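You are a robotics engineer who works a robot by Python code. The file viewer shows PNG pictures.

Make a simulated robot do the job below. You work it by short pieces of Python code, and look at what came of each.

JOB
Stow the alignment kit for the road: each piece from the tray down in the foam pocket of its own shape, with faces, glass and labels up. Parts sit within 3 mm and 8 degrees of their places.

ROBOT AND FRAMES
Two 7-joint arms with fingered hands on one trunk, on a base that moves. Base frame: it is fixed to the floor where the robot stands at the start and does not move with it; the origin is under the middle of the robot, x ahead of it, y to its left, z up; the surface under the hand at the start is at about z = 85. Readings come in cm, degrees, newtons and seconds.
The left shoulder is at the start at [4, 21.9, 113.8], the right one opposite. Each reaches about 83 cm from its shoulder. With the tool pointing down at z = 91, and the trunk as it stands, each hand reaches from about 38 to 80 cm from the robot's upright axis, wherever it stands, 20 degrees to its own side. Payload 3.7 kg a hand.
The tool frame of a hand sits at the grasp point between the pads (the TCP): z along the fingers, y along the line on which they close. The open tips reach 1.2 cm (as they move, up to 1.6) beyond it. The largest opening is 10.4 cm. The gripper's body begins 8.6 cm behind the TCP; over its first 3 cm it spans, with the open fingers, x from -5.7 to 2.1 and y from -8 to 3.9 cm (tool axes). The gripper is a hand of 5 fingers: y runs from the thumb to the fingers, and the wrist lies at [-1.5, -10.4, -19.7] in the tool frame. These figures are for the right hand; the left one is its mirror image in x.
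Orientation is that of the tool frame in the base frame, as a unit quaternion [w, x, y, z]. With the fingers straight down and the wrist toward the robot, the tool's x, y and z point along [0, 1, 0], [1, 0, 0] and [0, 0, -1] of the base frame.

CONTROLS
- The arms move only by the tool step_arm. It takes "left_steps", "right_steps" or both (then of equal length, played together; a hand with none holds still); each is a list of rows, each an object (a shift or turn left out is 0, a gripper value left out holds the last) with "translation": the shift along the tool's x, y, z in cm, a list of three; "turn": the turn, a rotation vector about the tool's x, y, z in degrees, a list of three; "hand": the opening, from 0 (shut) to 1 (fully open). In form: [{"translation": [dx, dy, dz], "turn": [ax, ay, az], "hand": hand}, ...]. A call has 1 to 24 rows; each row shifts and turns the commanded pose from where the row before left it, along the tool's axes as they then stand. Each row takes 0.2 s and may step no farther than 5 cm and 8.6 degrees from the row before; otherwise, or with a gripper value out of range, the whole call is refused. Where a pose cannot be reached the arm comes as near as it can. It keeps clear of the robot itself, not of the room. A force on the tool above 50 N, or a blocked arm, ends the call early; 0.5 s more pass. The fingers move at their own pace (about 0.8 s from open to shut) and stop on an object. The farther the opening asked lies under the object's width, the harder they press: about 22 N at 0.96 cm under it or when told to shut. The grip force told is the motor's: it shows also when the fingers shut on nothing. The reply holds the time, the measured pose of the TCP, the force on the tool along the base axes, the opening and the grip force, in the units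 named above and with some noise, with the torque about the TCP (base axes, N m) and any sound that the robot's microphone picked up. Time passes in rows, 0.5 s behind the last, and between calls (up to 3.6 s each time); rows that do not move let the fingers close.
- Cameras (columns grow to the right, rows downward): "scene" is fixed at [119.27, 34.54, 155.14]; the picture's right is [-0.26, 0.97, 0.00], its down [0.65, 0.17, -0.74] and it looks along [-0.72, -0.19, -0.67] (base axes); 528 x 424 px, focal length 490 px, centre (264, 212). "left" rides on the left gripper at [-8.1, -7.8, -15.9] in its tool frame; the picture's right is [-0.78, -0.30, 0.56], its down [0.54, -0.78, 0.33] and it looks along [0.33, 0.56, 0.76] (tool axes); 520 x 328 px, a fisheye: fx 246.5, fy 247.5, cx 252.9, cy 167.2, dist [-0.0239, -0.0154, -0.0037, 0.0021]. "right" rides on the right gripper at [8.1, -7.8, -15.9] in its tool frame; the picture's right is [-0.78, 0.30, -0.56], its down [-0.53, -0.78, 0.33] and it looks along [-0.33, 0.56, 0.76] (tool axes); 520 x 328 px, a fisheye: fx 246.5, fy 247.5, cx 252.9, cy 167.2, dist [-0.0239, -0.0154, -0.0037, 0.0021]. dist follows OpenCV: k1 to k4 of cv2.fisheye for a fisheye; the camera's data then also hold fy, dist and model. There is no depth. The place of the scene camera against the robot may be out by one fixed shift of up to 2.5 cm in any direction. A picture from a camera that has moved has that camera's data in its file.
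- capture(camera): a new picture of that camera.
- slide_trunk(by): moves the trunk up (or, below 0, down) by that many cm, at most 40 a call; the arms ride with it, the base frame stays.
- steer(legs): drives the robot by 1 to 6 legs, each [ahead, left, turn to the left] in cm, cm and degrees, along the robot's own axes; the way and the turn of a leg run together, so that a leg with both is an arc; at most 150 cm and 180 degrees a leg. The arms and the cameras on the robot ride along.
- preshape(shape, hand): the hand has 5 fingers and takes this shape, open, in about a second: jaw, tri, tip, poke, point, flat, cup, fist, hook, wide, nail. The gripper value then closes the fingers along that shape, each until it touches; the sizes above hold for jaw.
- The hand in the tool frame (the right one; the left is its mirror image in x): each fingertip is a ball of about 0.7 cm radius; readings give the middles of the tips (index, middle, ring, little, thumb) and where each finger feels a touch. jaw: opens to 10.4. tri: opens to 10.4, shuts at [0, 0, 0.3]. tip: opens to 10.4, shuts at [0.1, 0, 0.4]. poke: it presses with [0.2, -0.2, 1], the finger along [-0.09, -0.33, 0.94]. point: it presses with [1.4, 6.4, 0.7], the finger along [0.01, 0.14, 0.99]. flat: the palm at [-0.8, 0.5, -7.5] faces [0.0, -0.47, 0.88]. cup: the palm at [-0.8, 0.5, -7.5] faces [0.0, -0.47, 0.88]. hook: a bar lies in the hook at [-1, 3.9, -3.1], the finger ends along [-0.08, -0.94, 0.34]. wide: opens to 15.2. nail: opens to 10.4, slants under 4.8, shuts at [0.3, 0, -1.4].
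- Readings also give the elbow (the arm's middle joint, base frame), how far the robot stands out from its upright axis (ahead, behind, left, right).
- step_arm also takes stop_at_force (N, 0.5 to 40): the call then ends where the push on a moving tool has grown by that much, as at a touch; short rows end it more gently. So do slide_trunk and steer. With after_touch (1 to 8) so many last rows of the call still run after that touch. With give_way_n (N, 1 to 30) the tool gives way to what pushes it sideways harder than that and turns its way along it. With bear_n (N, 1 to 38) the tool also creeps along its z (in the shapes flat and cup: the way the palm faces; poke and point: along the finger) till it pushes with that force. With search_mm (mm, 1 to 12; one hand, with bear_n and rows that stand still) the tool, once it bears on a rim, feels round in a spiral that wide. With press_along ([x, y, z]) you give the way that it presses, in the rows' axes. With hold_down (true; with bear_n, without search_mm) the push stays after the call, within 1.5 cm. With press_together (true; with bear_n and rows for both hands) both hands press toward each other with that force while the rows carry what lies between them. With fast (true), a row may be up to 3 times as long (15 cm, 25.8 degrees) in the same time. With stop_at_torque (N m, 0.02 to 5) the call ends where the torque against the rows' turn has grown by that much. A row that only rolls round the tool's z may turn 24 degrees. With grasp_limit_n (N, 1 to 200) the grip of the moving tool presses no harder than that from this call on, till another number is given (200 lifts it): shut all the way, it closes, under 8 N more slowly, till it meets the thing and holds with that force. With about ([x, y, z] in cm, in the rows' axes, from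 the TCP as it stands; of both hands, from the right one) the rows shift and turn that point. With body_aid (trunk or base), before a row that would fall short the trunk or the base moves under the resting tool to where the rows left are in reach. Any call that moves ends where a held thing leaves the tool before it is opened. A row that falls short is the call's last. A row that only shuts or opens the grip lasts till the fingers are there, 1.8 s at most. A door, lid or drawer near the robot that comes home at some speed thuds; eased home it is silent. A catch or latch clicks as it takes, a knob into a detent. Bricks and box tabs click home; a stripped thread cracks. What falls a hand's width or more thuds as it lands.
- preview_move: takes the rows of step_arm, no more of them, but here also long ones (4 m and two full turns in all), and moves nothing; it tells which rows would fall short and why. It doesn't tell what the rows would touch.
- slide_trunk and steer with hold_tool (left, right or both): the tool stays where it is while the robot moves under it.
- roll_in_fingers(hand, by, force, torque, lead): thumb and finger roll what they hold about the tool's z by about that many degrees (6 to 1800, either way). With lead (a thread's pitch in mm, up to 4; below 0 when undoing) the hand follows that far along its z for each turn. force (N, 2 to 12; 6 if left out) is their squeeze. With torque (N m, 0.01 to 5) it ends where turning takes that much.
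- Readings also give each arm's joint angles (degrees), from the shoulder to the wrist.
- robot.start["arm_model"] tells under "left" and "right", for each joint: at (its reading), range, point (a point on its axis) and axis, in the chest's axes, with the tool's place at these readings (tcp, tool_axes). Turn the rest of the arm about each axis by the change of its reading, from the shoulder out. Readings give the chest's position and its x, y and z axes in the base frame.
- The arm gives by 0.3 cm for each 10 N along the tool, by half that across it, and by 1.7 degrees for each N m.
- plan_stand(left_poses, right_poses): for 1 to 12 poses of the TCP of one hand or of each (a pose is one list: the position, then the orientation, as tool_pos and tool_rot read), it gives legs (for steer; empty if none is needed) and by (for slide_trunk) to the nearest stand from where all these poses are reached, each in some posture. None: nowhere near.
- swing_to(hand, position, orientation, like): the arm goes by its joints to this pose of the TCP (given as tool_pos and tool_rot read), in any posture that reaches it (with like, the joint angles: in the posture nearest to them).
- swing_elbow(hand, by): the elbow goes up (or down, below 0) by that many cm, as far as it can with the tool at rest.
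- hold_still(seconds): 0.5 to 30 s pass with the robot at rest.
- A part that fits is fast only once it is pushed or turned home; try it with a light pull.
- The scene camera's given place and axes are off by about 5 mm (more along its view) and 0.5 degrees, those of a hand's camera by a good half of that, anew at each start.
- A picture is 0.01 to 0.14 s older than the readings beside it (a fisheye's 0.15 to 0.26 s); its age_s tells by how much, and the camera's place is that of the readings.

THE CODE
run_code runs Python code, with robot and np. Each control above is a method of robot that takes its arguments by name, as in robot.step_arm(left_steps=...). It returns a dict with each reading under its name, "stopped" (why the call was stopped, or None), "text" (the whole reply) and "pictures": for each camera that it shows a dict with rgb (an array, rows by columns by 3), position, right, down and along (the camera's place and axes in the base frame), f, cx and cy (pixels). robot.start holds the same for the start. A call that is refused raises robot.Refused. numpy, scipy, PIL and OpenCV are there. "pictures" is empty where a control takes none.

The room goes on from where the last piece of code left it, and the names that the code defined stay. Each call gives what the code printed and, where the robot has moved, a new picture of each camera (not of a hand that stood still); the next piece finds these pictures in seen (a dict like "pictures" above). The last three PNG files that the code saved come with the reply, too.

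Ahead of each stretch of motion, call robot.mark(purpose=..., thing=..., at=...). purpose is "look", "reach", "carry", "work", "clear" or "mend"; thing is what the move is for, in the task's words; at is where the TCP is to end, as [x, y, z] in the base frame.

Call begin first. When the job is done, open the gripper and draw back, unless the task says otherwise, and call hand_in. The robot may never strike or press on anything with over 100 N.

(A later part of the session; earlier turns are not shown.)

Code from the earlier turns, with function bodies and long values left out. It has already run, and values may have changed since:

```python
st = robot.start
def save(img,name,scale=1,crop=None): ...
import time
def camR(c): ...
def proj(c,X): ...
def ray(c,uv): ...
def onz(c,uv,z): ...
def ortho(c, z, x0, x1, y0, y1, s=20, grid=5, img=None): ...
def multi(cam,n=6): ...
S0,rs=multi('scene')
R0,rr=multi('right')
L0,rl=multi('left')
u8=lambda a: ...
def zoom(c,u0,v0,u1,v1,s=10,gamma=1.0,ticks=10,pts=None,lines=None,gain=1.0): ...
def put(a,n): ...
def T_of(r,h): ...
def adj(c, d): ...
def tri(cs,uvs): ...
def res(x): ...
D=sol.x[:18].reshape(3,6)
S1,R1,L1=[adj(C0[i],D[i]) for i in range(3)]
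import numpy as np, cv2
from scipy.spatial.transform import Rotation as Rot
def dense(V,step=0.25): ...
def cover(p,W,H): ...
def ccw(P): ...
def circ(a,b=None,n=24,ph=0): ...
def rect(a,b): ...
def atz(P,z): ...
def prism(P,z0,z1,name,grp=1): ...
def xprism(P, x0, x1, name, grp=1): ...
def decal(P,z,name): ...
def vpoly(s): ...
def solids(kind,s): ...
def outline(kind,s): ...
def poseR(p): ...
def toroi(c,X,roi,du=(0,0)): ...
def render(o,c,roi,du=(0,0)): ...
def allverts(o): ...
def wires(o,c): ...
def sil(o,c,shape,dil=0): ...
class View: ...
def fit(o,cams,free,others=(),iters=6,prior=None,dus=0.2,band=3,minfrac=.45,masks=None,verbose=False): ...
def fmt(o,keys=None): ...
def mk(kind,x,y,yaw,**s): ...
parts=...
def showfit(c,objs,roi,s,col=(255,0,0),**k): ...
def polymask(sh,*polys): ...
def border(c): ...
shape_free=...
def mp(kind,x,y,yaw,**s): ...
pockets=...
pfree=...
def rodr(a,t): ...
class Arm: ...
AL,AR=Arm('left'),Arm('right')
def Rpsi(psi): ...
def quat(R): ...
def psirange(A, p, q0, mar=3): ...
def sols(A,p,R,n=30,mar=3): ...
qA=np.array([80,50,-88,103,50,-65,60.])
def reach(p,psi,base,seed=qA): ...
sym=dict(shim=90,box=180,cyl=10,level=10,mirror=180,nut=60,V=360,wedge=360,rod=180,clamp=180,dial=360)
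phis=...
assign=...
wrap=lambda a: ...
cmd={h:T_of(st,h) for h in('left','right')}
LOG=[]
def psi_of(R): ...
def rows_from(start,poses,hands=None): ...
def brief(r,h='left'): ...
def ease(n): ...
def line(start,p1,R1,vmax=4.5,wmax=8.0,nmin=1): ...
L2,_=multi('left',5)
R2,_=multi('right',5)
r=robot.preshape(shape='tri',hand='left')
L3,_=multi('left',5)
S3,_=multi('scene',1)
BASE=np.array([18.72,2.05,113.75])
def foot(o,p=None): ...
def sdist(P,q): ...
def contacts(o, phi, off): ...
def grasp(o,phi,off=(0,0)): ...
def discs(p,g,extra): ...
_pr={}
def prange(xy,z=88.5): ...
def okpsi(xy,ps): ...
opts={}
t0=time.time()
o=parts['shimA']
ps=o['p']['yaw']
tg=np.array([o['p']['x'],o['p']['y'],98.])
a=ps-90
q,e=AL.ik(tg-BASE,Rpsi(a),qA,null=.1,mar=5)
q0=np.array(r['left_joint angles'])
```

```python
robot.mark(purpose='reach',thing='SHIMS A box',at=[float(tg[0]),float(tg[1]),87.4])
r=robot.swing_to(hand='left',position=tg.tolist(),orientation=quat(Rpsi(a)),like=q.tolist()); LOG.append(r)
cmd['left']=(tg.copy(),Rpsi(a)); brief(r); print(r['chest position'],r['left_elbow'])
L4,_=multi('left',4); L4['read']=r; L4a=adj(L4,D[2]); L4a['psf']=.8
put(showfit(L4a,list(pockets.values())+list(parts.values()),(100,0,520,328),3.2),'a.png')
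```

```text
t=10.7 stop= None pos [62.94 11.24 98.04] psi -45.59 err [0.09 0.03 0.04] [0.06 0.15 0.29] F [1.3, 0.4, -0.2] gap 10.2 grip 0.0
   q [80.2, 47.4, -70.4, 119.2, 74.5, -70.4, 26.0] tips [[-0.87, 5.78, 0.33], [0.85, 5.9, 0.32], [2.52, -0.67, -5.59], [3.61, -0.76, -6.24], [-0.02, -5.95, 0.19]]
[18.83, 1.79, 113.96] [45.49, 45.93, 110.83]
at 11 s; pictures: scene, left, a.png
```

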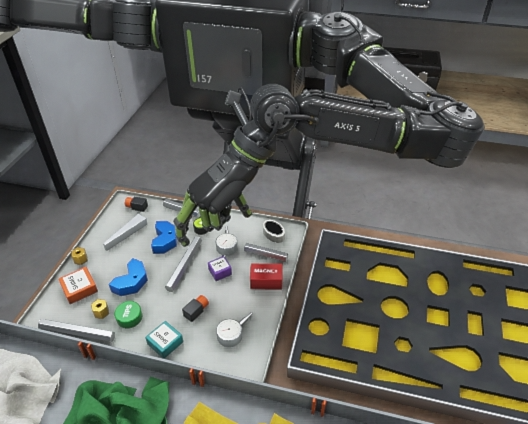

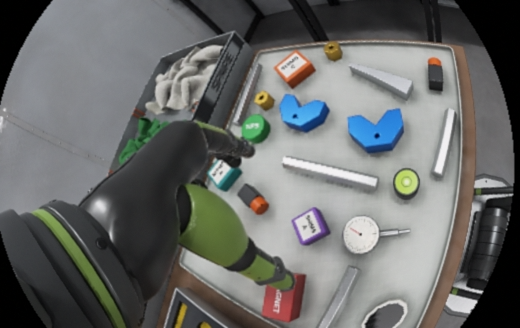

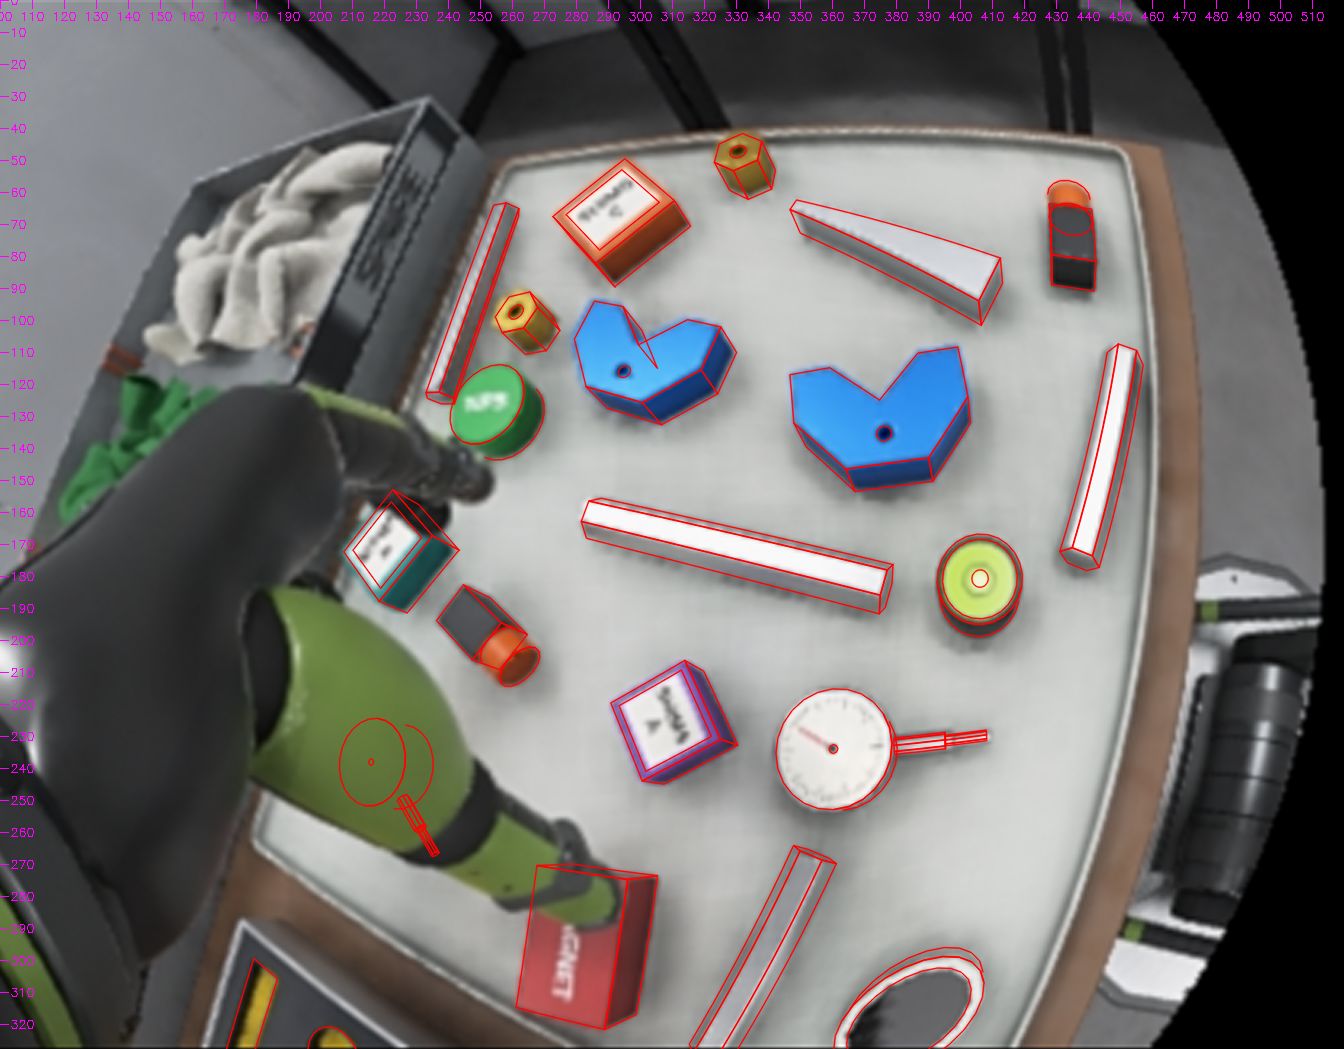

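```python
def camT(c):
    u,s,vt=np.linalg.svd(camR(c)); return np.array(c['position'],float),(u@vt).T
def setcam(c,p,R):
    c['position']=np.array(p); c['right'],c['down'],c['along']=R.T
def comp(A,B): return A[0]+A[1]@B[0],A[1]@B[1]
def inv(A): return -A[1].T@A[0],A[1].T
def dT(d): return np.array(d[:3],float),Rot.from_rotvec(np.radians(d[3:6])).as_matrix()
def lg(A): return np.r_[A[0],np.degrees(Rot.from_matrix(A[1]).as_rotvec())]
def meanT(Ts): return np.mean([t[0] for t in Ts],0),Rot.from_matrix([t[1] for t in Ts]).mean().as_matrix()
BORD={'left':border(L0),'right':border(R0)}
def capsule(m,a,ra,b,rb):
    for u in np.linspace(0,1,25): cv2.circle(m,tuple(np.round(np.array(a)*(1-u)+np.array(b)*u).astype(int).tolist()),int(round(ra*(1-u)+rb*u)),1,-1)
def tippx(tips,c=None):
    c=dict(L0); setcam(c,*MOUNT['left']); return proj(c,np.array(tips))
def handmask(tips):
    m=polymask((328,520),[(0,200),(80,200),(150,132),(170,117),(200,116),(211,140),(211,185),(184,245),(168,290),(142,302),(142,328),(0,328)]).astype(np.uint8)
    t=tippx(tips); mid=t[4]*.62+np.array([205,215])*.38
    capsule(m,(207,216),36,mid,19); capsule(m,mid,19,t[4],13); capsule(m,(200,135),19,t[0],11); capsule(m,(200,152),14,t[1],10)
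    if tips[2][2]>-2: capsule(m,(200,160),14,t[2],10)
    return m.astype(bool)|BORD['left']
GIVEN={}; MOUNT={}; PAIRS={'left':[],'right':[]}
VIEWS=[]
def addview(name,c,r,h,objs,bad=None,init=None):
    v=dict(c); v.pop('all',None); v['rgb']=np.asarray(c['rgb'],np.float32); v['name']=name; v['hand']=h; v['raw']=camT(c); v['objs']=list(objs); v['psf']={'left':.8,'right':.6,'scene':.45}[h]
    if h!='scene':
        v['tool']=T_of(r,h); v['tips']=r[h+'_fingertips']; PAIRS[h].append(comp(inv(v['tool']),v['raw'])); GIVEN[h]=meanT(PAIRS[h])
        if h not in MOUNT: MOUNT[h]=comp(GIVEN[h],dT(D[2] if h=='left' else D[1]))
        setcam(v,*comp(toolobs(v),MOUNT[h]))
        v['bad']=handmask(v['tips']) if h=='left' else BORD[h]
    if bad is not None: v['bad']=bad|v.get('bad',False)
    if init is not None: setcam(v,*camT(init))
    return v
def toolobs(v): return meanT([v['tool'],comp(v['raw'],inv(GIVEN[v['hand']]))])
for n,o in parts.items(): o['name']=n
for n,o in pockets.items(): o['name']='pk_'+n
ALL=list(parts.values())+list(pockets.values())
VS=addview('S',S0,None,'scene',ALL,bad=S1['bad'],init=S1)
VIEWS=[VS,addview('L0',L0,st,'left',ALL,bad=L1['bad'],init=L1),addview('R0',R0,st,'right',ALL,bad=R1['bad'],init=R1),
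       addview('L2',L2,LOG[1],'left',ALL),addview('R2',R2,LOG[1],'right',ALL),addview('L3',L3,LOG[2],'left',ALL),addview('L4',L4,LOG[3],'left',ALL)]
G={}
def typ(o): return o['name'].rstrip('12').replace('_n','').replace('_f','')
def link(o,k,key,off=0):
    o.setdefault('link',{})[k]=(key,off); G.setdefault(key,o['p'][k]-off)
for o in ALL:
    o['link']={}
    for k in'xy': link(o,k,o['name']+'.'+k)
    if o.get('pocket'):
        link(o,'z','ZF'); link(o,'dep','dep')
        if o['kind'] not in('cyl','level'): link(o,'yaw','foamyaw',round(o['p']['yaw']/30)*30)
        for k in pfree[o['kind']]: link(o,k,('pk_rod' if (o['kind']=='rod' and k=='b') else typ(o))+'.'+k)
    else:
        link(o,'z','ZT')
        if o['kind'] not in('cyl','level'): link(o,'yaw',o['name']+'.yaw')
        for k in shape_free[o['kind']]: link(o,k,('rod' if (o['kind']=='rod' and k!='a') else typ(o))+'.'+k)
def sync():
    for o in ALL:
        for k,(key,off) in o['link'].items(): o['p'][k]=G[key]+off
G['V.hx']=0; sync()
def centre(o):
    R,t=poseR(o['p']); return t+R@[0,0,0 if o.get('pocket') else o['p']['h']*.7]
def camJ(c,X):
    J=np.zeros((2,6)); u0=proj(c,X); q={k:c[k] for k in c if k!='rgb'}; T=camT(c)
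    for i in range(6):
        d=np.zeros(6); d[i]=1e-3; setcam(q,*comp(T,dT(d))); J[:,i]=(proj(q,X)-u0)/1e-3
    return J
EPS={}
def term(o,c,keys,minfrac=.7):
    oth=[q for q in c['objs'] if not q.get('pocket')]+c.get('occ',[])
    v=View(o,c,oth,3)
    if not(v.ok and v.frac>minfrac and v.inside>.6): return None
    v.du=EPS.get((o['name'],c['name']),np.zeros(2)).copy(); pert=[]
    for k in keys:
        stp=.3 if k=='yaw' else .015; q=dict(o); q['p']=dict(o['p']); q['p'][k]+=stp; pert.append((dict(o=q),stp))
    pert+=[(dict(du=v.du+[.1,0]),.1),(dict(du=v.du+[0,.1]),.1)]
    A,b=v.lin(pert); return v,A*.3,b*.3
def sigeps(o,c,e):
    s=.13*(2 if (o['kind'] in('rod','wedge','dial','mirror') and not o.get('pocket')) else 1)*max(1,(c['f']/np.linalg.norm(centre(o)-c['position'])/8)**.5)
    return s*np.sqrt(1+(np.linalg.norm(e)/(2.5*s))**2)
def BA(views,iters=2,fixed=()):
    for it in range(iters):
        keys=[k for k in G if k not in fixed]; ix={k:i for i,k in enumerate(keys)}; n0=len(keys); N=n0+6*len(views)+12
        H=np.zeros((N,N)); g=np.zeros(N); back=[]
        for i,k in enumerate(keys): H[i,i]+=1/(5. if 'yaw' in k else .3)**2
        for j,c in enumerate(views):
            ci=list(range(n0+6*j,n0+6*j+6)); cnt=0
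            for o in c['objs']:
                ks=[k for k in o['link'] if o['link'][k][0] in ix]; t=term(o,c,ks)
                if t is None: continue
                v,A,b=t; n=len(ks); Jc=camJ(c,centre(o)); s=sigeps(o,c,v.du); cnt+=1
                # unknowns: params, cam, eps
                M=np.zeros((n+2,n+8)); M[:n,:n]=np.eye(n); M[n:,n:n+6]=Jc; M[n:,n+6:]=np.eye(2)
                A2=M.T@A@M; b2=M.T@b; A2[-2:,-2:]+=np.eye(2)/s**2; b2[-2:]-=v.du/s**2
                K=np.linalg.inv(A2[-2:,-2:]); idx=[ix[o['link'][k][0]] for k in ks]+ci
                H[np.ix_(idx,idx)]+=A2[:-2,:-2]-A2[:-2,-2:]@K@A2[-2:,:-2]; g[idx]+=b2[:-2]-A2[:-2,-2:]@K@b2[-2:]
                back.append((o,c,idx,K,A2[-2:,:-2],b2[-2:],v.du))
            c['cnt']=cnt
            if c['hand']=='scene':
                f=lambda d: lg(comp(inv(c['raw']),comp(camT(c),dT(d[:6]))))/[1.5,1.5,1.5,.5,.5,.5]; idx=ci
            else:
                mi=N-12+(0 if c['hand']=='left' else 6); idx=ci+list(range(mi,mi+6)); To=toolobs(c)
                f=lambda d: lg(comp(inv(To),comp(comp(camT(c),dT(d[:6])),inv(comp(MOUNT[c['hand']],dT(d[6:]))))))/[.07,.07,.07,.1,.1,.1]
            r0=f(np.zeros(len(idx))); J=np.stack([(f(np.eye(len(idx))[i]*1e-3)-r0)/1e-3 for i in range(len(idx))],1); c['pres']=r0
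            H[np.ix_(idx,idx)]+=J.T@J; g[idx]-=J.T@r0
        for m,h in((N-12,'left'),(N-6,'right')):
            r0=lg(comp(inv(GIVEN[h]),MOUNT[h])); H[m:m+6,m:m+6]+=np.eye(6)/.3**2; g[m:m+6]-=r0/.3**2
        d=np.linalg.solve(H,g)
        for k,i in ix.items(): G[k]+=np.clip(d[i],-3 if 'yaw' in k else -.3,3 if 'yaw' in k else .3)
        sync()
        for j,c in enumerate(views): setcam(c,*comp(camT(c),dT(d[n0+6*j:n0+6*j+6])))
        MOUNT['left']=comp(MOUNT['left'],dT(d[N-12:N-6])); MOUNT['right']=comp(MOUNT['right'],dT(d[N-6:]))
        for o,c,idx,K,A,b,du in back: EPS[(o['name'],c['name'])]=du+K@(b-A@d[idx])
        print('iter',it,'max step',np.round(np.abs(d[:n0]).max(),3),'cam step',np.round(np.abs(d[n0:]).max(),3),'eps rms',np.round(np.sqrt(np.mean([EPS[(o['name'],c['name'])]**2 for o,c,*_ in back])),3))
    C=np.sqrt(np.diag(np.linalg.inv(H)))
    for c in views: print(c['name'],c['cnt'],np.round(c['pres'],1))
    print('mountL',np.round(lg(comp(inv(GIVEN['left']),MOUNT['left'])),2),np.round(MOUNT['left'][0],2),'sd',np.round(C[N-12:N-6],2))
    print({k:(round(G[k],2),round(C[ix[k]],2)) for k in('ZT','ZF','dep','foamyaw') if k in ix})
t0=time.time(); BA(VIEWS,4); print(time.time()-t0)
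for o in ALL: print(o['name'],fmt(o))
```

```text
iter 0 max step 1.189 cam step 0.225 eps rms 0.132
iter 1 max step 2.059 cam step 0.097 eps rms 0.195
iter 2 max step 2.211 cam step 0.086 eps rms 0.231
iter 3 max step 1.533 cam step 0.036 eps rms 0.245
S 36 [ 0.6 -0.5  0.4 -0.7 -0.5  0.5]
L0 26 [ 0.   0.9 -0.7 -0.3  0.8  0.3]
R0 28 [-1.2  1.1 -0.  -0.6  0.   0.9]
L2 30 [ 0.2 -1.6 -0.4 -0.2 -0.1  0.2]
R2 7 [ 1.2 -1.   0.   0.7  0.  -0.9]
L3 30 [-0.   0.3  0.1 -0.2 -0.5 -0.2]
L4 17 [ 0.   0.2  0.8  0.9 -0.4 -0.2]
mountL [-0.27  0.27 -0.35 -0.19  0.05  0.  ] [ -7.88  -8.   -16.29] sd [0.05 0.05 0.04 0.06 0.06 0.05]
{'ZT': (np.float64(85.7), np.float64(0.0)), 'ZF': (np.float64(88.12), np.float64(0.0)), 'dep': (np.float64(0.73), np.float64(0.0)), 'foamyaw': (np.float64(0.42), np.float64(0.02))}
47.899336099624634
shimA x=62.86 y=11.20 z=85.70 yaw=44.47 a=3.26 l=2.68 h=2.14
shimB x=79.41 y=7.45 z=85.70 yaw=-26.04 a=4.13 l=3.19 h=2.07
shimC x=73.04 y=-12.03 z=85.70 yaw=48.80 a=5.07 l=3.93 h=2.08
magnet x=62.88 y=20.07 z=85.70 yaw=104.12 a=5.72 b=3.64 h=2.83
tips x=76.46 y=-0.44 z=85.70 yaw=0.00 a=4.32 h=1.91
level x=53.01 y=3.84 z=85.70 yaw=0.00 a=3.16 l=2.76 h=1.87
mirror x=50.64 y=18.34 z=85.70 yaw=52.52 a=5.47 b=3.52 la=4.59 lb=2.88 h=1.88
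nut1 x=66.67 y=-15.50 z=85.70 yaw=33.73 a=2.34 l=0.86 h=2.10
nut2 x=76.66 y=-5.60 z=85.70 yaw=18.91 a=2.34 l=0.86 h=2.10
V1 x=57.77 y=-1.78 z=85.70 yaw=196.63 a=3.48 w=4.36 b=1.80 d=1.76 e=2.19 c=1.55 h=2.14 hx=-0.00 hy=-0.99
V2 x=69.20 y=-3.41 z=85.70 yaw=169.48 a=3.48 w=4.36 b=1.80 d=1.76 e=2.19 c=1.55 h=2.14 hx=-0.00 hy=-0.99
wedge x=58.60 y=-10.23 z=85.70 yaw=-21.19 a=9.94 b=2.40 c=0.68 h=1.75
rodS1 x=48.62 y=-2.08 z=85.70 yaw=80.12 a=8.46 b=1.80 h=1.71
rodS2 x=56.43 y=18.31 z=85.70 yaw=85.33 a=8.46 b=1.80 h=1.71
rodL1 x=62.92 y=4.25 z=85.70 yaw=-2.53 a=12.91 b=1.80 h=1.71
rodL2 x=81.26 y=-7.40 z=85.70 yaw=-86.66 a=12.91 b=1.80 h=1.71
clamp1 x=50.17 y=-11.90 z=85.70 yaw=-89.99 a=4.27 b=2.00 l=2.84 h=2.14 k=2.10 kz=1.09
clamp2 x=72.23 y=10.09 z=85.70 yaw=156.72 a=4.27 b=2.00 l=2.84 h=2.14 k=2.10 kz=1.09
dial1 x=56.62 y=10.48 z=85.70 yaw=-163.01 a=4.04 l=5.27 h=2.04 kz=0.99
dial2 x=75.57 y=17.28 z=85.70 yaw=150.91 a=4.04 l=5.27 h=2.04 kz=0.99
pk_rodL_n x=51.51 y=38.97 z=88.12 yaw=90.42 dep=0.73 a=13.02 b=2.03
pk_rodS_n x=51.31 y=58.35 z=88.12 yaw=90.42 dep=0.73 a=8.67 b=2.03
pk_rodS_f x=77.27 y=33.82 z=88.12 yaw=90.42 dep=0.73 a=8.67 b=2.03
pk_rodL_f x=77.07 y=59.62 z=88.12 yaw=90.42 dep=0.73 a=13.02 b=2.03
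pk_clamp_n x=57.36 y=32.04 z=88.12 yaw=90.42 dep=0.73 a=4.54 b=2.39
pk_clamp_f x=64.26 y=55.61 z=88.12 yaw=0.42 dep=0.73 a=4.54 b=2.39
pk_V_n x=57.30 y=41.06 z=88.12 yaw=-89.58 dep=0.73 a=3.57 w=4.59 e=2.36 c=1.64
pk_V_f x=71.15 y=62.45 z=88.12 yaw=90.42 dep=0.73 a=3.57 w=4.59 e=2.36 c=1.64
pk_mirror x=57.23 y=49.71 z=88.12 yaw=0.42 dep=0.73 a=5.66 b=3.72
pk_nut_n x=57.17 y=56.26 z=88.12 yaw=30.42 dep=0.73 a=2.57
pk_nut_f x=71.35 y=44.57 z=88.12 yaw=30.42 dep=0.73 a=2.57
pk_shimB x=57.17 y=63.19 z=88.12 yaw=0.42 dep=0.73 a=4.45
pk_shimA x=64.34 y=49.78 z=88.12 yaw=0.42 dep=0.73 a=3.57
pk_shimC x=71.38 y=38.01 z=88.12 yaw=0.42 dep=0.73 a=5.38
pk_magnet x=64.30 y=62.64 z=88.12 yaw=90.42 dep=0.73 a=5.89 b=4.04
pk_tips x=64.42 y=42.77 z=88.12 yaw=0.00 dep=0.73 a=4.65
pk_level x=71.44 y=31.20 z=88.12 yaw=0.00 dep=0.73 a=3.42
pk_dial_n x=64.48 y=31.89 z=88.12 yaw=90.42 dep=0.73 a=4.46 l=5.59 t=0.71
pk_dial_f x=71.24 y=54.09 z=88.12 yaw=-89.58 dep=0.73 a=4.46 l=5.59 t=0.71
pk_wedge x=77.18 y=45.47 z=88.12 yaw=90.42 dep=0.73 a=10.09 b=2.62 c=0.71
at 11 s; pictures: none, as the robot has not moved
```

```python
def BA(views,iters=2,fixed=(),quiet=False):
    for it in range(iters):
        keys=[k for k in G if k not in fixed]; ix={k:i for i,k in enumerate(keys)}; n0=len(keys); N=n0+6*len(views)+12
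        H=np.zeros((N,N)); g=np.zeros(N); back=[]
        for i,k in enumerate(keys): H[i,i]+=1/(8. if 'yaw' in k else 1.5)**2
        for j,c in enumerate(views):
            ci=list(range(n0+6*j,n0+6*j+6)); cnt=0
            for o in c['objs']:
                ks=[k for k in o['link'] if o['link'][k][0] in ix and k not in('x','y','z')]; t=term(o,c,ks)
                if t is None: continue
                v,A,b=t; n=len(ks); X=centre(o); Jc=camJ(c,X); s=sigeps(o,c,v.du); cnt+=1
                kp=[k for k in'xyz' if o['link'][k][0] in ix]; m=len(kp); Jx=np.zeros((2,m))
                for i,k in enumerate(kp): Jx[:,i]=(proj(c,X+1e-3*np.eye(3)['xyz'.index(k)])-proj(c,X))/1e-3
                M=np.zeros((n+2,n+m+8)); M[:n,:n]=np.eye(n); M[n:,n:n+m]=Jx; M[n:,n+m:n+m+6]=Jc; M[n:,-2:]=np.eye(2)
                A2=M.T@A@M; b2=M.T@b; A2[-2:,-2:]+=np.eye(2)/s**2; b2[-2:]-=v.du/s**2
                K=np.linalg.inv(A2[-2:,-2:]); idx=[ix[o['link'][k][0]] for k in ks+kp]+ci
                H[np.ix_(idx,idx)]+=A2[:-2,:-2]-A2[:-2,-2:]@K@A2[-2:,:-2]; g[idx]+=b2[:-2]-A2[:-2,-2:]@K@b2[-2:]
                back.append((o,c,idx,K,A2[-2:,:-2],b2[-2:],v.du))
            c['cnt']=cnt
            if c['hand']=='scene':
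                f=lambda d: lg(comp(inv(c['raw']),comp(camT(c),dT(d[:6]))))/[1.5,1.5,1.5,.5,.5,.5]; idx=ci
            else:
                mi=N-12+(0 if c['hand']=='left' else 6); idx=ci+list(range(mi,mi+6)); To=toolobs(c)
                f=lambda d: lg(comp(inv(To),comp(comp(camT(c),dT(d[:6])),inv(comp(MOUNT[c['hand']],dT(d[6:]))))))/[.07,.07,.07,.1,.1,.1]
            r0=f(np.zeros(len(idx))); J=np.stack([(f(np.eye(len(idx))[i]*1e-3)-r0)/1e-3 for i in range(len(idx))],1); c['pres']=r0
            H[np.ix_(idx,idx)]+=J.T@J; g[idx]-=J.T@r0
        for m,h in((N-12,'left'),(N-6,'right')):
            r0=lg(comp(inv(GIVEN[h]),MOUNT[h])); H[m:m+6,m:m+6]+=np.eye(6)/.3**2; g[m:m+6]-=r0/.3**2
        d=np.linalg.solve(H,g)
        for k,i in ix.items(): G[k]+=np.clip(d[i],-4 if 'yaw' in k else -.4,4 if 'yaw' in k else .4)
        sync()
        for j,c in enumerate(views): setcam(c,*comp(camT(c),dT(d[n0+6*j:n0+6*j+6])))
        MOUNT['left']=comp(MOUNT['left'],dT(d[N-12:N-6])); MOUNT['right']=comp(MOUNT['right'],dT(d[N-6:]))
        for o,c,idx,K,A,b,du in back: EPS[(o['name'],c['name'])]=du+K@(b-A@d[idx])
        print('iter',it,'max step',keys[np.abs(d[:n0]).argmax()],np.round(np.abs(d[:n0]).max(),3),'cam step',np.round(np.abs(d[n0:]).max(),3),'eps rms',np.round(np.sqrt(np.mean([EPS[(o['name'],c['name'])]**2 for o,c,*_ in back])),3))
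    C=np.sqrt(np.diag(np.linalg.inv(H)))
    if not quiet:
        for c in views: print(c['name'],c['cnt'],np.round(c['pres'],1))
    print('mountL',np.round(lg(comp(inv(GIVEN['left']),MOUNT['left'])),2),np.round(MOUNT['left'][0],2),'sd',np.round(C[N-12:N-6],2))
    print({k:(float(round(G[k],2)),float(round(C[ix[k]],2))) for k in('ZT','ZF','dep','foamyaw') if k in ix})
t0=time.time(); BA(VIEWS,4); print(time.time()-t0)
for o in ALL: print(o['name'],fmt(o))
v=VIEWS[-1]
put(np.vstack([zoom(v,270,140,400,210,9,gamma=.9),zoom(v,225,30,355,130,9,gamma=.8)]),'a.png')
put(np.hstack([zoom(v,400,45,480,200,7),zoom(v,300,200,420,328,7)[:896].repeat(1,0) if False else cv2.resize(zoom(v,300,200,420,328,7),(840,1085))]),'b.png')
```

```text
iter 0 max step nut2.yaw 2.027 cam step 0.376 eps rms 0.24
iter 1 max step nut2.yaw 1.935 cam step 0.091 eps rms 0.259
iter 2 max step nut2.yaw 0.62 cam step 0.028 eps rms 0.271
iter 3 max step nut2.yaw 1.369 cam step 0.021 eps rms 0.279
S 36 [ 0.7 -0.2  0.1 -0.6 -0.8  0.7]
L0 26 [ 0.   0.1 -0.5  0.   0.4  0.2]
R0 28 [-0.1  0.7 -0.  -0.2 -0.1  0.6]
L2 30 [ 0.1 -1.2 -0.4 -0.2  0.2  0.1]
R2 7 [ 0.  -0.6  0.1  0.3  0.  -0.7]
L3 30 [ 0.   0.7  0.  -0.4 -0.4 -0.2]
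L4 17 [ 0.2  0.3  0.8  0.6 -0.5 -0.1]
mountL [-0.25  0.34 -0.11 -0.15  0.09 -0.08] [ -7.78  -7.92 -16.08] sd [0.14 0.12 0.17 0.09 0.08 0.1 ]
{'ZT': (85.31, 0.22), 'ZF': (87.63, 0.22), 'dep': (0.73, 0.0), 'foamyaw': (0.44, 0.02)}
44.8040497303009
shimA x=63.02 y=11.17 z=85.31 yaw=44.33 a=3.27 l=2.69 h=2.16
shimB x=79.72 y=7.41 z=85.31 yaw=-26.11 a=4.15 l=3.23 h=2.09
shimC x=73.30 y=-12.23 z=85.31 yaw=48.89 a=5.11 l=3.96 h=2.09
magnet x=63.07 y=20.08 z=85.31 yaw=104.18 a=5.75 b=3.67 h=2.84
tips x=76.74 y=-0.54 z=85.31 yaw=0.00 a=4.34 h=1.91
level x=53.15 y=3.77 z=85.31 yaw=0.00 a=3.16 l=2.79 h=1.89
mirror x=50.76 y=18.36 z=85.31 yaw=52.52 a=5.47 b=3.53 la=4.61 lb=2.90 h=1.90
nut1 x=66.89 y=-15.70 z=85.31 yaw=34.31 a=2.38 l=0.87 h=2.12
nut2 x=76.94 y=-5.73 z=85.31 yaw=24.86 a=2.38 l=0.87 h=2.12
V1 x=57.92 y=-1.91 z=85.31 yaw=196.61 a=3.50 w=4.38 b=1.81 d=1.78 e=2.21 c=1.57 h=2.15 hx=0.01 hy=-1.00
V2 x=69.43 y=-3.54 z=85.31 yaw=169.49 a=3.50 w=4.38 b=1.81 d=1.78 e=2.21 c=1.57 h=2.15 hx=0.01 hy=-1.00
wedge x=58.69 y=-10.48 z=85.31 yaw=-21.24 a=9.91 b=2.40 c=0.71 h=1.77
rodS1 x=48.75 y=-2.14 z=85.31 yaw=80.13 a=8.49 b=1.85 h=1.78
rodS2 x=56.58 y=18.32 z=85.31 yaw=85.44 a=8.49 b=1.85 h=1.78
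rodL1 x=63.06 y=4.21 z=85.31 yaw=-2.50 a=12.91 b=1.85 h=1.78
rodL2 x=81.33 y=-7.32 z=85.31 yaw=-86.72 a=12.91 b=1.85 h=1.78
clamp1 x=50.28 y=-12.11 z=85.31 yaw=-89.87 a=4.29 b=2.01 l=2.86 h=2.17 k=2.13 kz=1.08
clamp2 x=72.49 y=10.06 z=85.31 yaw=156.43 a=4.29 b=2.01 l=2.86 h=2.17 k=2.13 kz=1.08
dial1 x=56.73 y=10.44 z=85.31 yaw=-164.56 a=4.07 l=5.47 h=2.03 kz=0.82
dial2 x=75.77 y=17.26 z=85.31 yaw=151.63 a=4.07 l=5.47 h=2.03 kz=0.82
pk_rodL_n x=51.63 y=39.02 z=87.63 yaw=90.44 dep=0.73 a=13.08 b=2.04
pk_rodS_n x=51.49 y=58.59 z=87.63 yaw=90.44 dep=0.73 a=8.72 b=2.04
pk_rodS_f x=77.57 y=33.91 z=87.63 yaw=90.44 dep=0.73 a=8.72 b=2.04
pk_rodL_f x=77.07 y=59.62 z=87.63 yaw=90.44 dep=0.73 a=13.08 b=2.04
pk_clamp_n x=57.52 y=32.12 z=87.63 yaw=90.44 dep=0.73 a=4.57 b=2.40
pk_clamp_f x=64.48 y=55.85 z=87.63 yaw=0.44 dep=0.73 a=4.57 b=2.40
pk_V_n x=57.44 y=41.20 z=87.63 yaw=-89.56 dep=0.73 a=3.59 w=4.62 e=2.36 c=1.65
pk_V_f x=71.15 y=62.45 z=87.63 yaw=90.44 dep=0.73 a=3.59 w=4.62 e=2.36 c=1.65
pk_mirror x=57.38 y=49.91 z=87.63 yaw=0.44 dep=0.73 a=5.66 b=3.74
pk_nut_n x=57.32 y=56.50 z=87.63 yaw=30.44 dep=0.73 a=2.58
pk_nut_f x=71.58 y=44.74 z=87.63 yaw=30.44 dep=0.73 a=2.58
pk_shimB x=57.31 y=63.47 z=87.63 yaw=0.44 dep=0.73 a=4.46
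pk_shimA x=64.55 y=49.98 z=87.63 yaw=0.44 dep=0.73 a=3.58
pk_shimC x=71.64 y=38.14 z=87.63 yaw=0.44 dep=0.73 a=5.41
pk_magnet x=64.47 y=62.90 z=87.63 yaw=90.44 dep=0.73 a=5.91 b=4.06
pk_tips x=64.63 y=42.93 z=87.63 yaw=0.00 dep=0.73 a=4.68
pk_level x=71.69 y=31.28 z=87.63 yaw=0.00 dep=0.73 a=3.44
pk_dial_n x=64.70 y=32.00 z=87.63 yaw=90.44 dep=0.73 a=4.49 l=5.64 t=0.67
pk_dial_f x=71.51 y=54.32 z=87.63 yaw=-89.56 dep=0.73 a=4.49 l=5.64 t=0.67
pk_wedge x=77.47 y=45.64 z=87.63 yaw=90.44 dep=0.73 a=10.12 b=2.63 c=0.70
at 11 s; pictures: a.png, b.png
```

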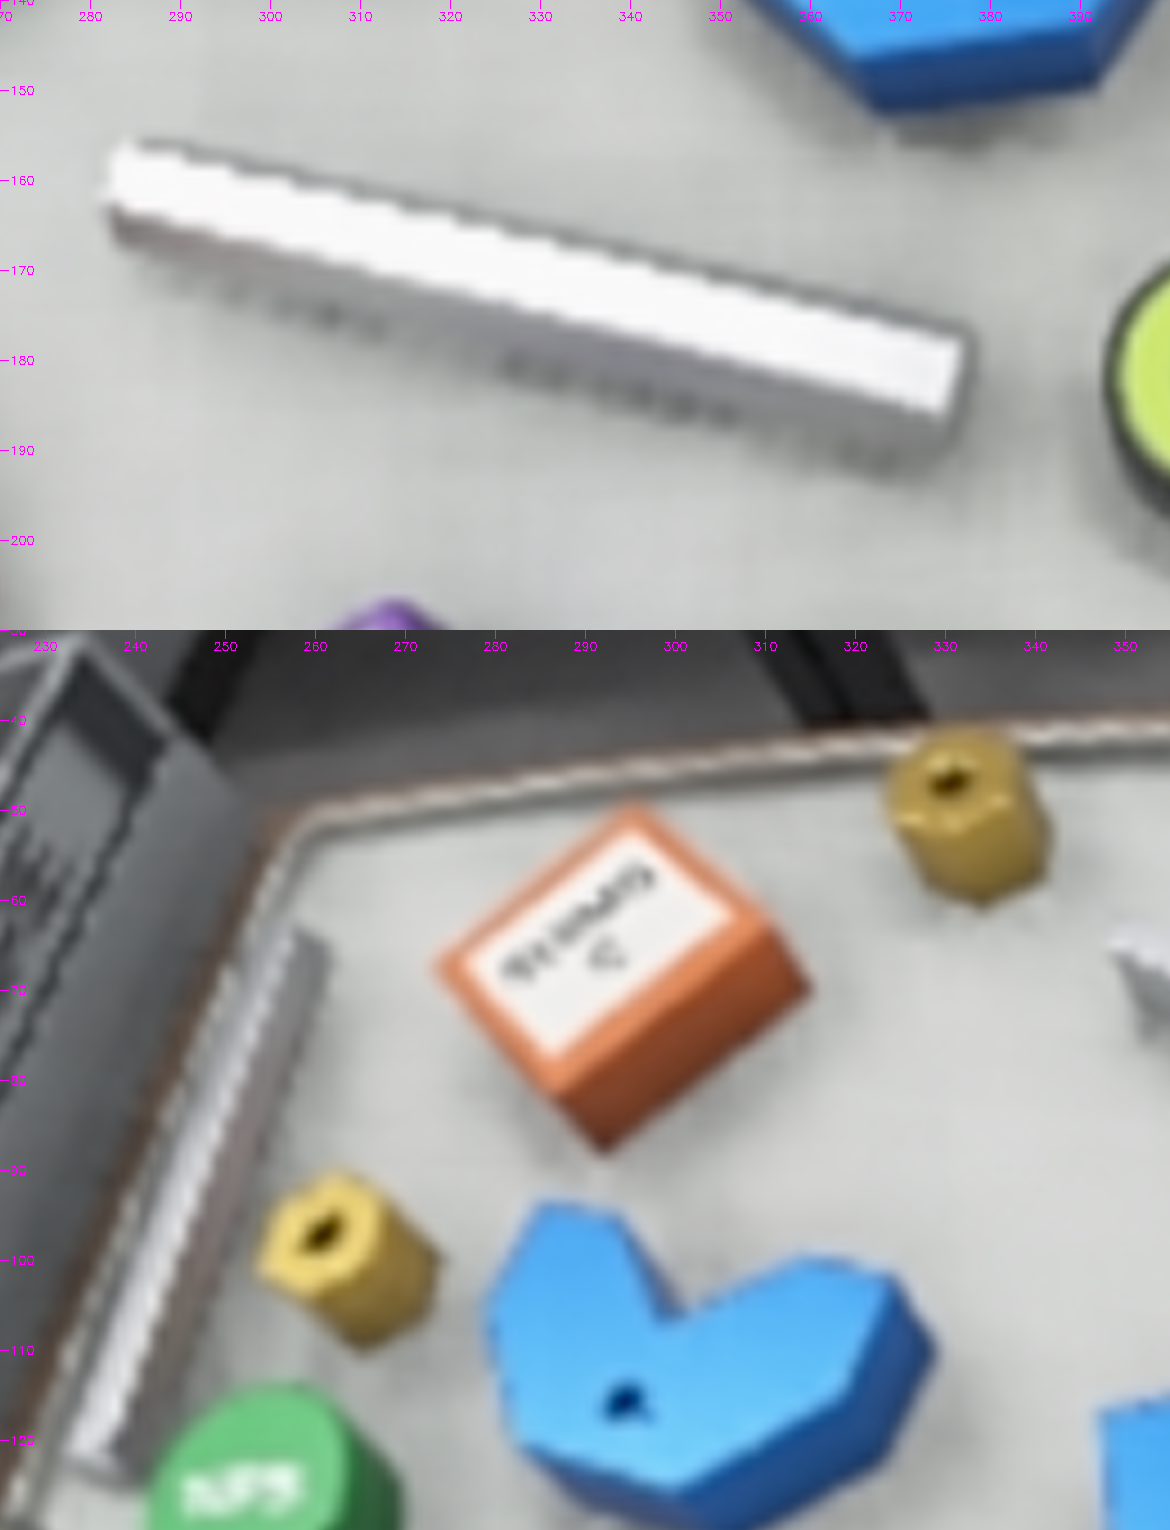

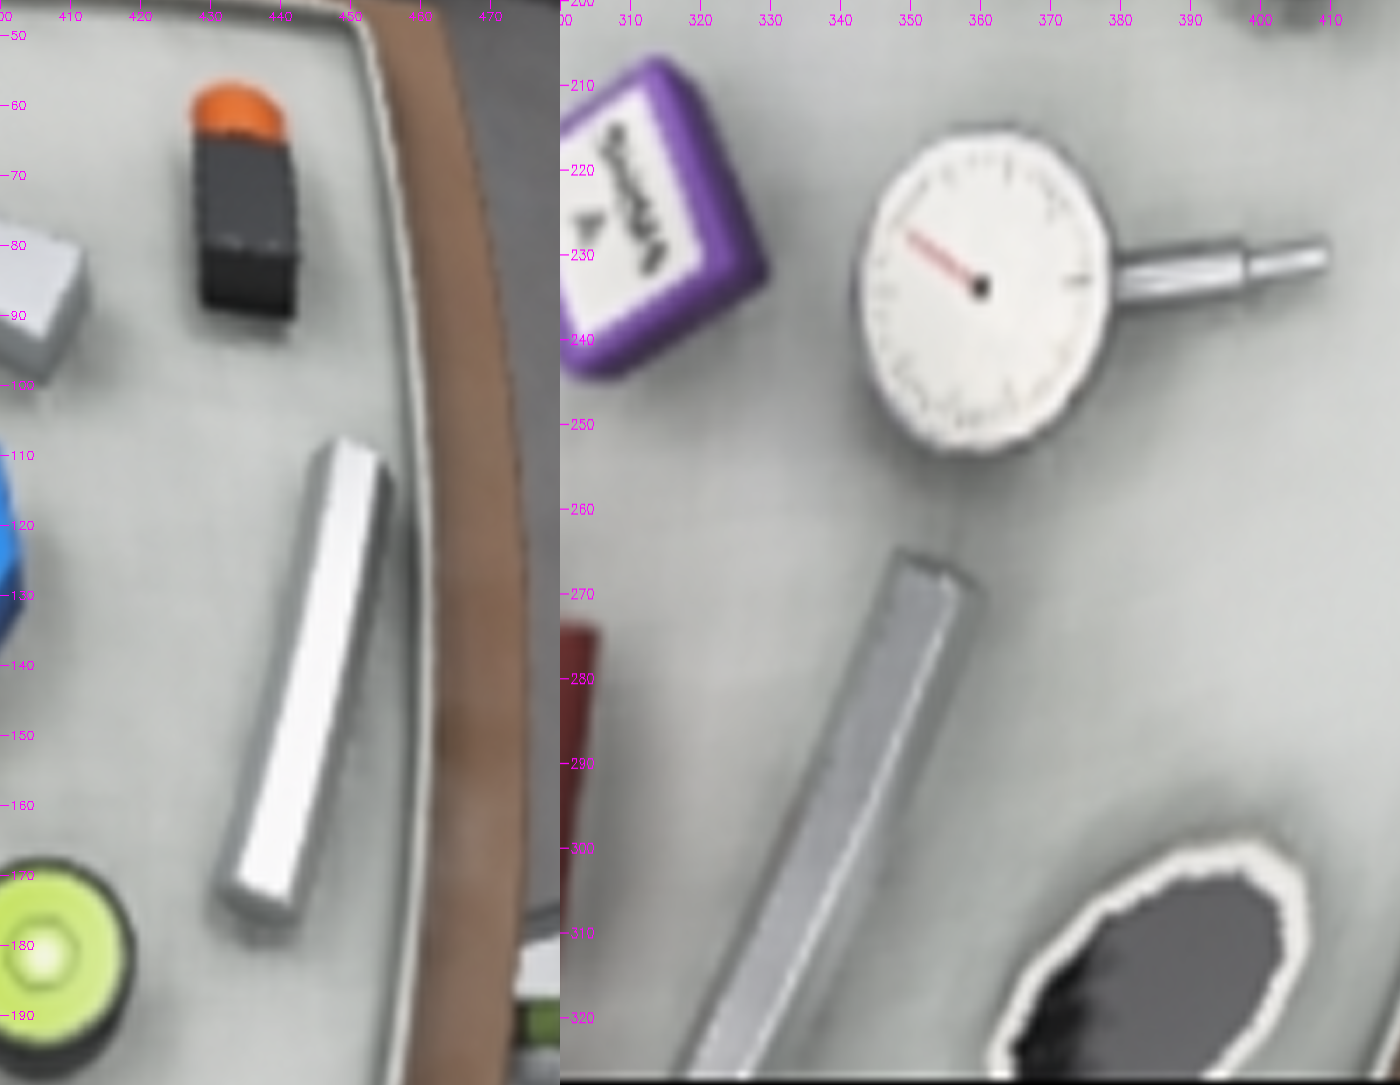

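```python
G['rod.b']=1.72; G['rod.h']=1.5; G['dial.kz']=1.0; G['dial.l']=5.4; sync()
FIXED=['rod.b','rod.h','dial.kz','dial.l','V.hx']
def toolvis(v): return comp(camT(v),inv(MOUNT['left']))
def show_err(v):
    T=toolvis(v); print('vis-cmd',np.round(T[0]-cmd['left'][0],2),np.round(np.degrees(Rot.from_matrix(T[1]@cmd['left'][1].T).as_rotvec()),2),' read-vis',np.round(toolobs(v)[0]-T[0],2),np.round(np.degrees(Rot.from_matrix(toolobs(v)[1]@T[1].T).as_rotvec()),2))
show_err(VIEWS[-1])
def run(poses,hands=None,**kw):
    rows=rows_from(cmd['left'],poses,hands)
    r=robot.step_arm(left_steps=rows,**kw); LOG.append(r)
    cmd['left']=poses[-1]; brief(r)
    if r['stopped'] or 'short' in r['text']: print(r['text'])
    return r
o=parts['shimA']; p=o['p']; tg=np.array([p['x'],p['y'],87.6]); Rg=Rpsi(p['yaw']-90)
ps=line(cmd['left'],tg,Rg,vmax=2.6); print(len(ps))
robot.mark(purpose='reach',thing='SHIMS A box',at=tg.tolist())
r=run(ps,[.45]*len(ps))
def snap(name,r,objs,n=3):
    c,_=multi('left',n); return addview(name,c,r,'left',objs)
v=snap('A0',r,ALL)
def maskline(v):
    cs,_=cv2.findContours(v['bad'].astype(np.uint8),cv2.RETR_LIST,cv2.CHAIN_APPROX_SIMPLE); return [(k[:,0].astype(float),(0,255,255)) for k in cs]
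put(zoom(v,150,60,480,328,4,lines=[w for o in ALL for w in wires(o,v)]+maskline(v),pts=tippx(v['tips'])),'a.png')
```

```text
vis-cmd [ 0.05  0.04 -0.06] [0.09 0.21 0.29]  read-vis [-0.02  0.01  0.06] [-0.01 -0.08 -0.01]
7
t=12.6 stop= None pos [63.14 11.18 87.69] psi -45.59 err [0.12 0.01 0.09] [0.06 0.15 0.08] F [0.0, 0.1, -0.1] gap 4.58 grip 0.0
   q [67.6, 47.8, -75.9, 117.9, 60.5, -60.4, 25.6] tips [[-0.89, 3.03, 0.38], [0.76, 3.0, 0.37], [2.49, -0.73, -5.61], [3.56, -0.77, -6.04], [0.01, -3.14, 0.3]]
    {"left joints allow a turn about the tool's z of": [190.0, -140.0]}
at 13 s; pictures: scene, left, a.png
```

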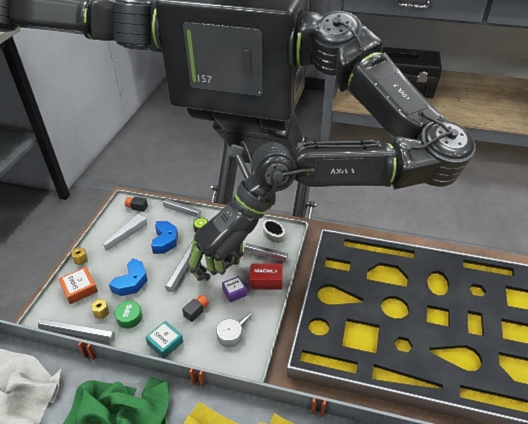

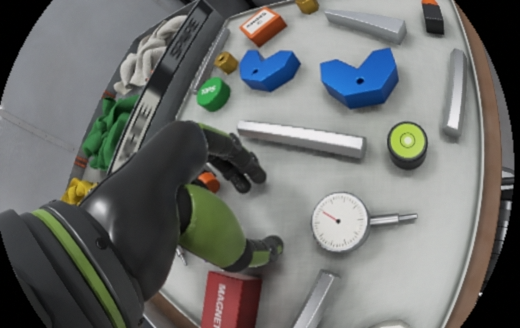

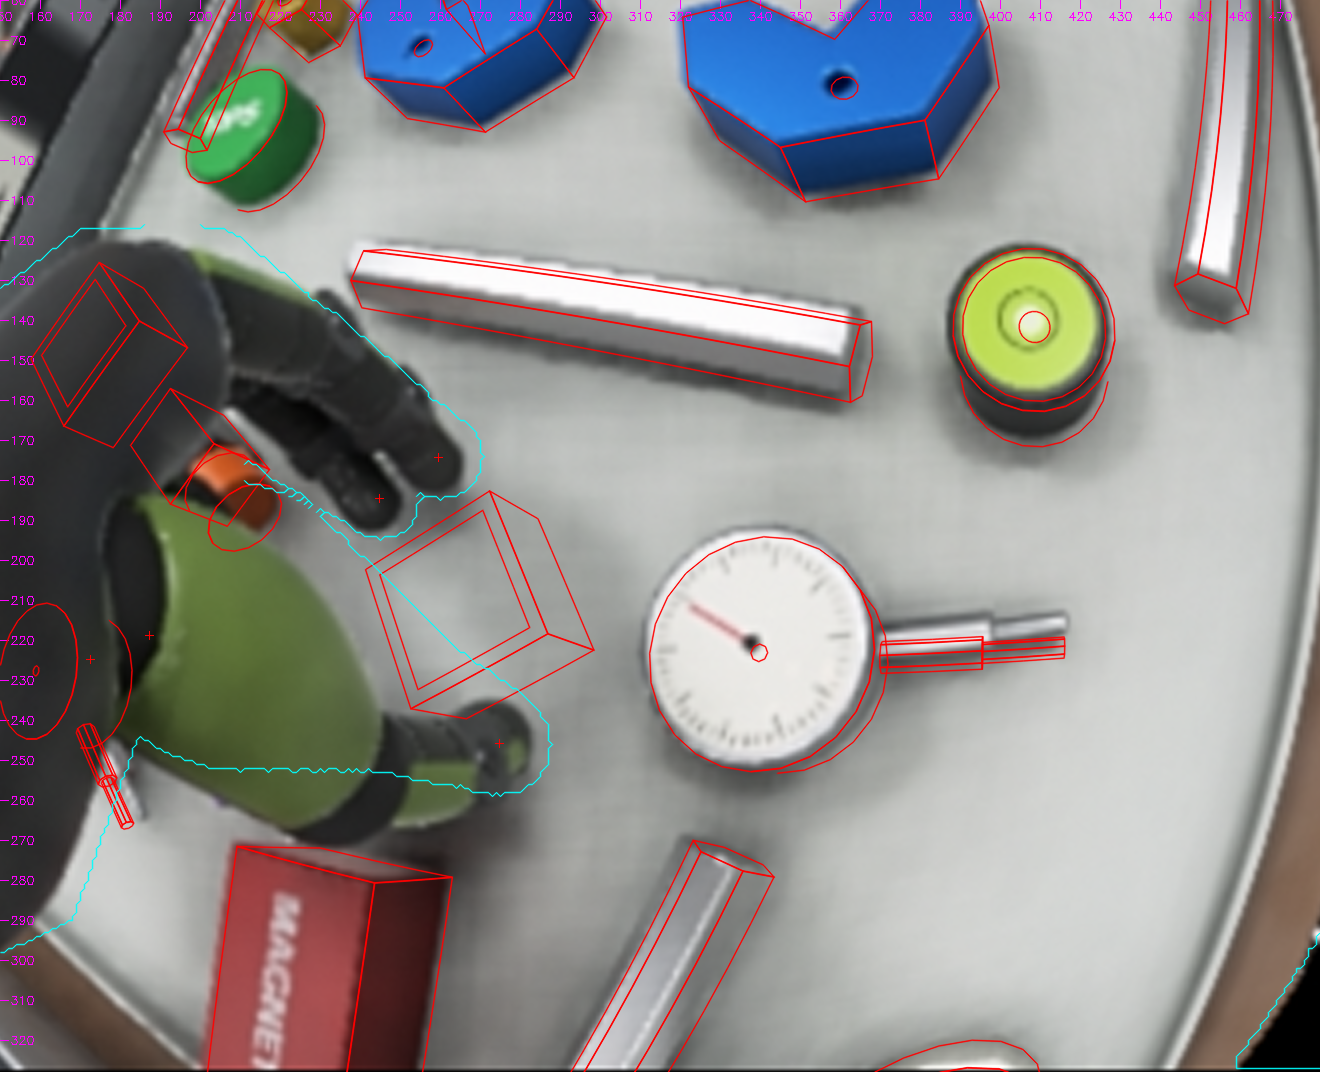

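```python
print(r['text'])
def scene(n=2,objs=None):
    c,_=multi('scene',n); v=dict(VS); v['rgb']=np.asarray(c['rgb'],np.float32); return v
s=scene()
put(np.hstack([zoom(s,170,200,300,350,5),zoom(VS,170,200,300,350,5)]),'a.png')
put(ortho(s,G['ZT']+2.16,54,80,0,26,s=36,grid=2),'b.png')
d=np.abs(s['rgb']-VS['rgb']).max(2); put(zoom(np.dstack([d*3]*3),20,180,528,424,2.5,ticks=0),'c.png')
```

```text
t: 12.6
left_tool_pos: [63.14, 11.18, 87.69]
left_tool_rot: [-0.001, 0.926, 0.378, -0.001]
left_wrist_force: [0.0, 0.1, -0.1]
left_moment: [0.02, -0.01, 0.0]
left_finger_gap: 4.58
left_gripper_force: 0.0
left_shape: tri
left_fingertips: [[-0.89, 3.03, 0.38], [0.76, 3.0, 0.37], [2.49, -0.73, -5.61], [3.56, -0.77, -6.04], [0.01, -3.14, 0.3]]
left_joint angles: [67.6, 47.8, -75.9, 117.9, 60.5, -60.4, 25.6]
left_elbow: [43.85, 46.24, 105.77]
right_tool_pos: [62.36, -43.38, 111.9]
right_tool_rot: [-0.001, 0.707, 0.707, 0.001]
right_wrist_force: [0.0, 0.2, -0.4]
right_moment: [0.0, -0.01, 0.01]
right_finger_gap: 10.37
right_gripper_force: 0.0
right_shape: jaw
right_fingertips: [[0.52, 5.88, 0.25], [-1.13, 5.84, 0.38], [-2.8, 5.95, 0.1], [-4.34, 5.72, -1.86], [0.0, -5.95, 0.19]]
right_joint angles: [111.1, 83.6, -78.7, 100.5, -92.6, 85.8, -163.2]
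right_elbow: [27.7, -51.18, 116.16]
left joints allow a turn about the tool's z of: [190.0, -140.0]
trunk travel left (down, up): [-37.5, 9.7]
robot x, y, heading: [18.71, 2.19, -0.1]
stands out: [51.3, 35.9, 50.8, 59.3]
chest position: [18.83, 1.79, 113.96]
chest axes: [[1.0, 0.0, -0.0013], [0.0, 1.0, 0.0011], [0.0013, -0.0011, 1.0]]
at 13 s; pictures: a.png, b.png, c.png
```

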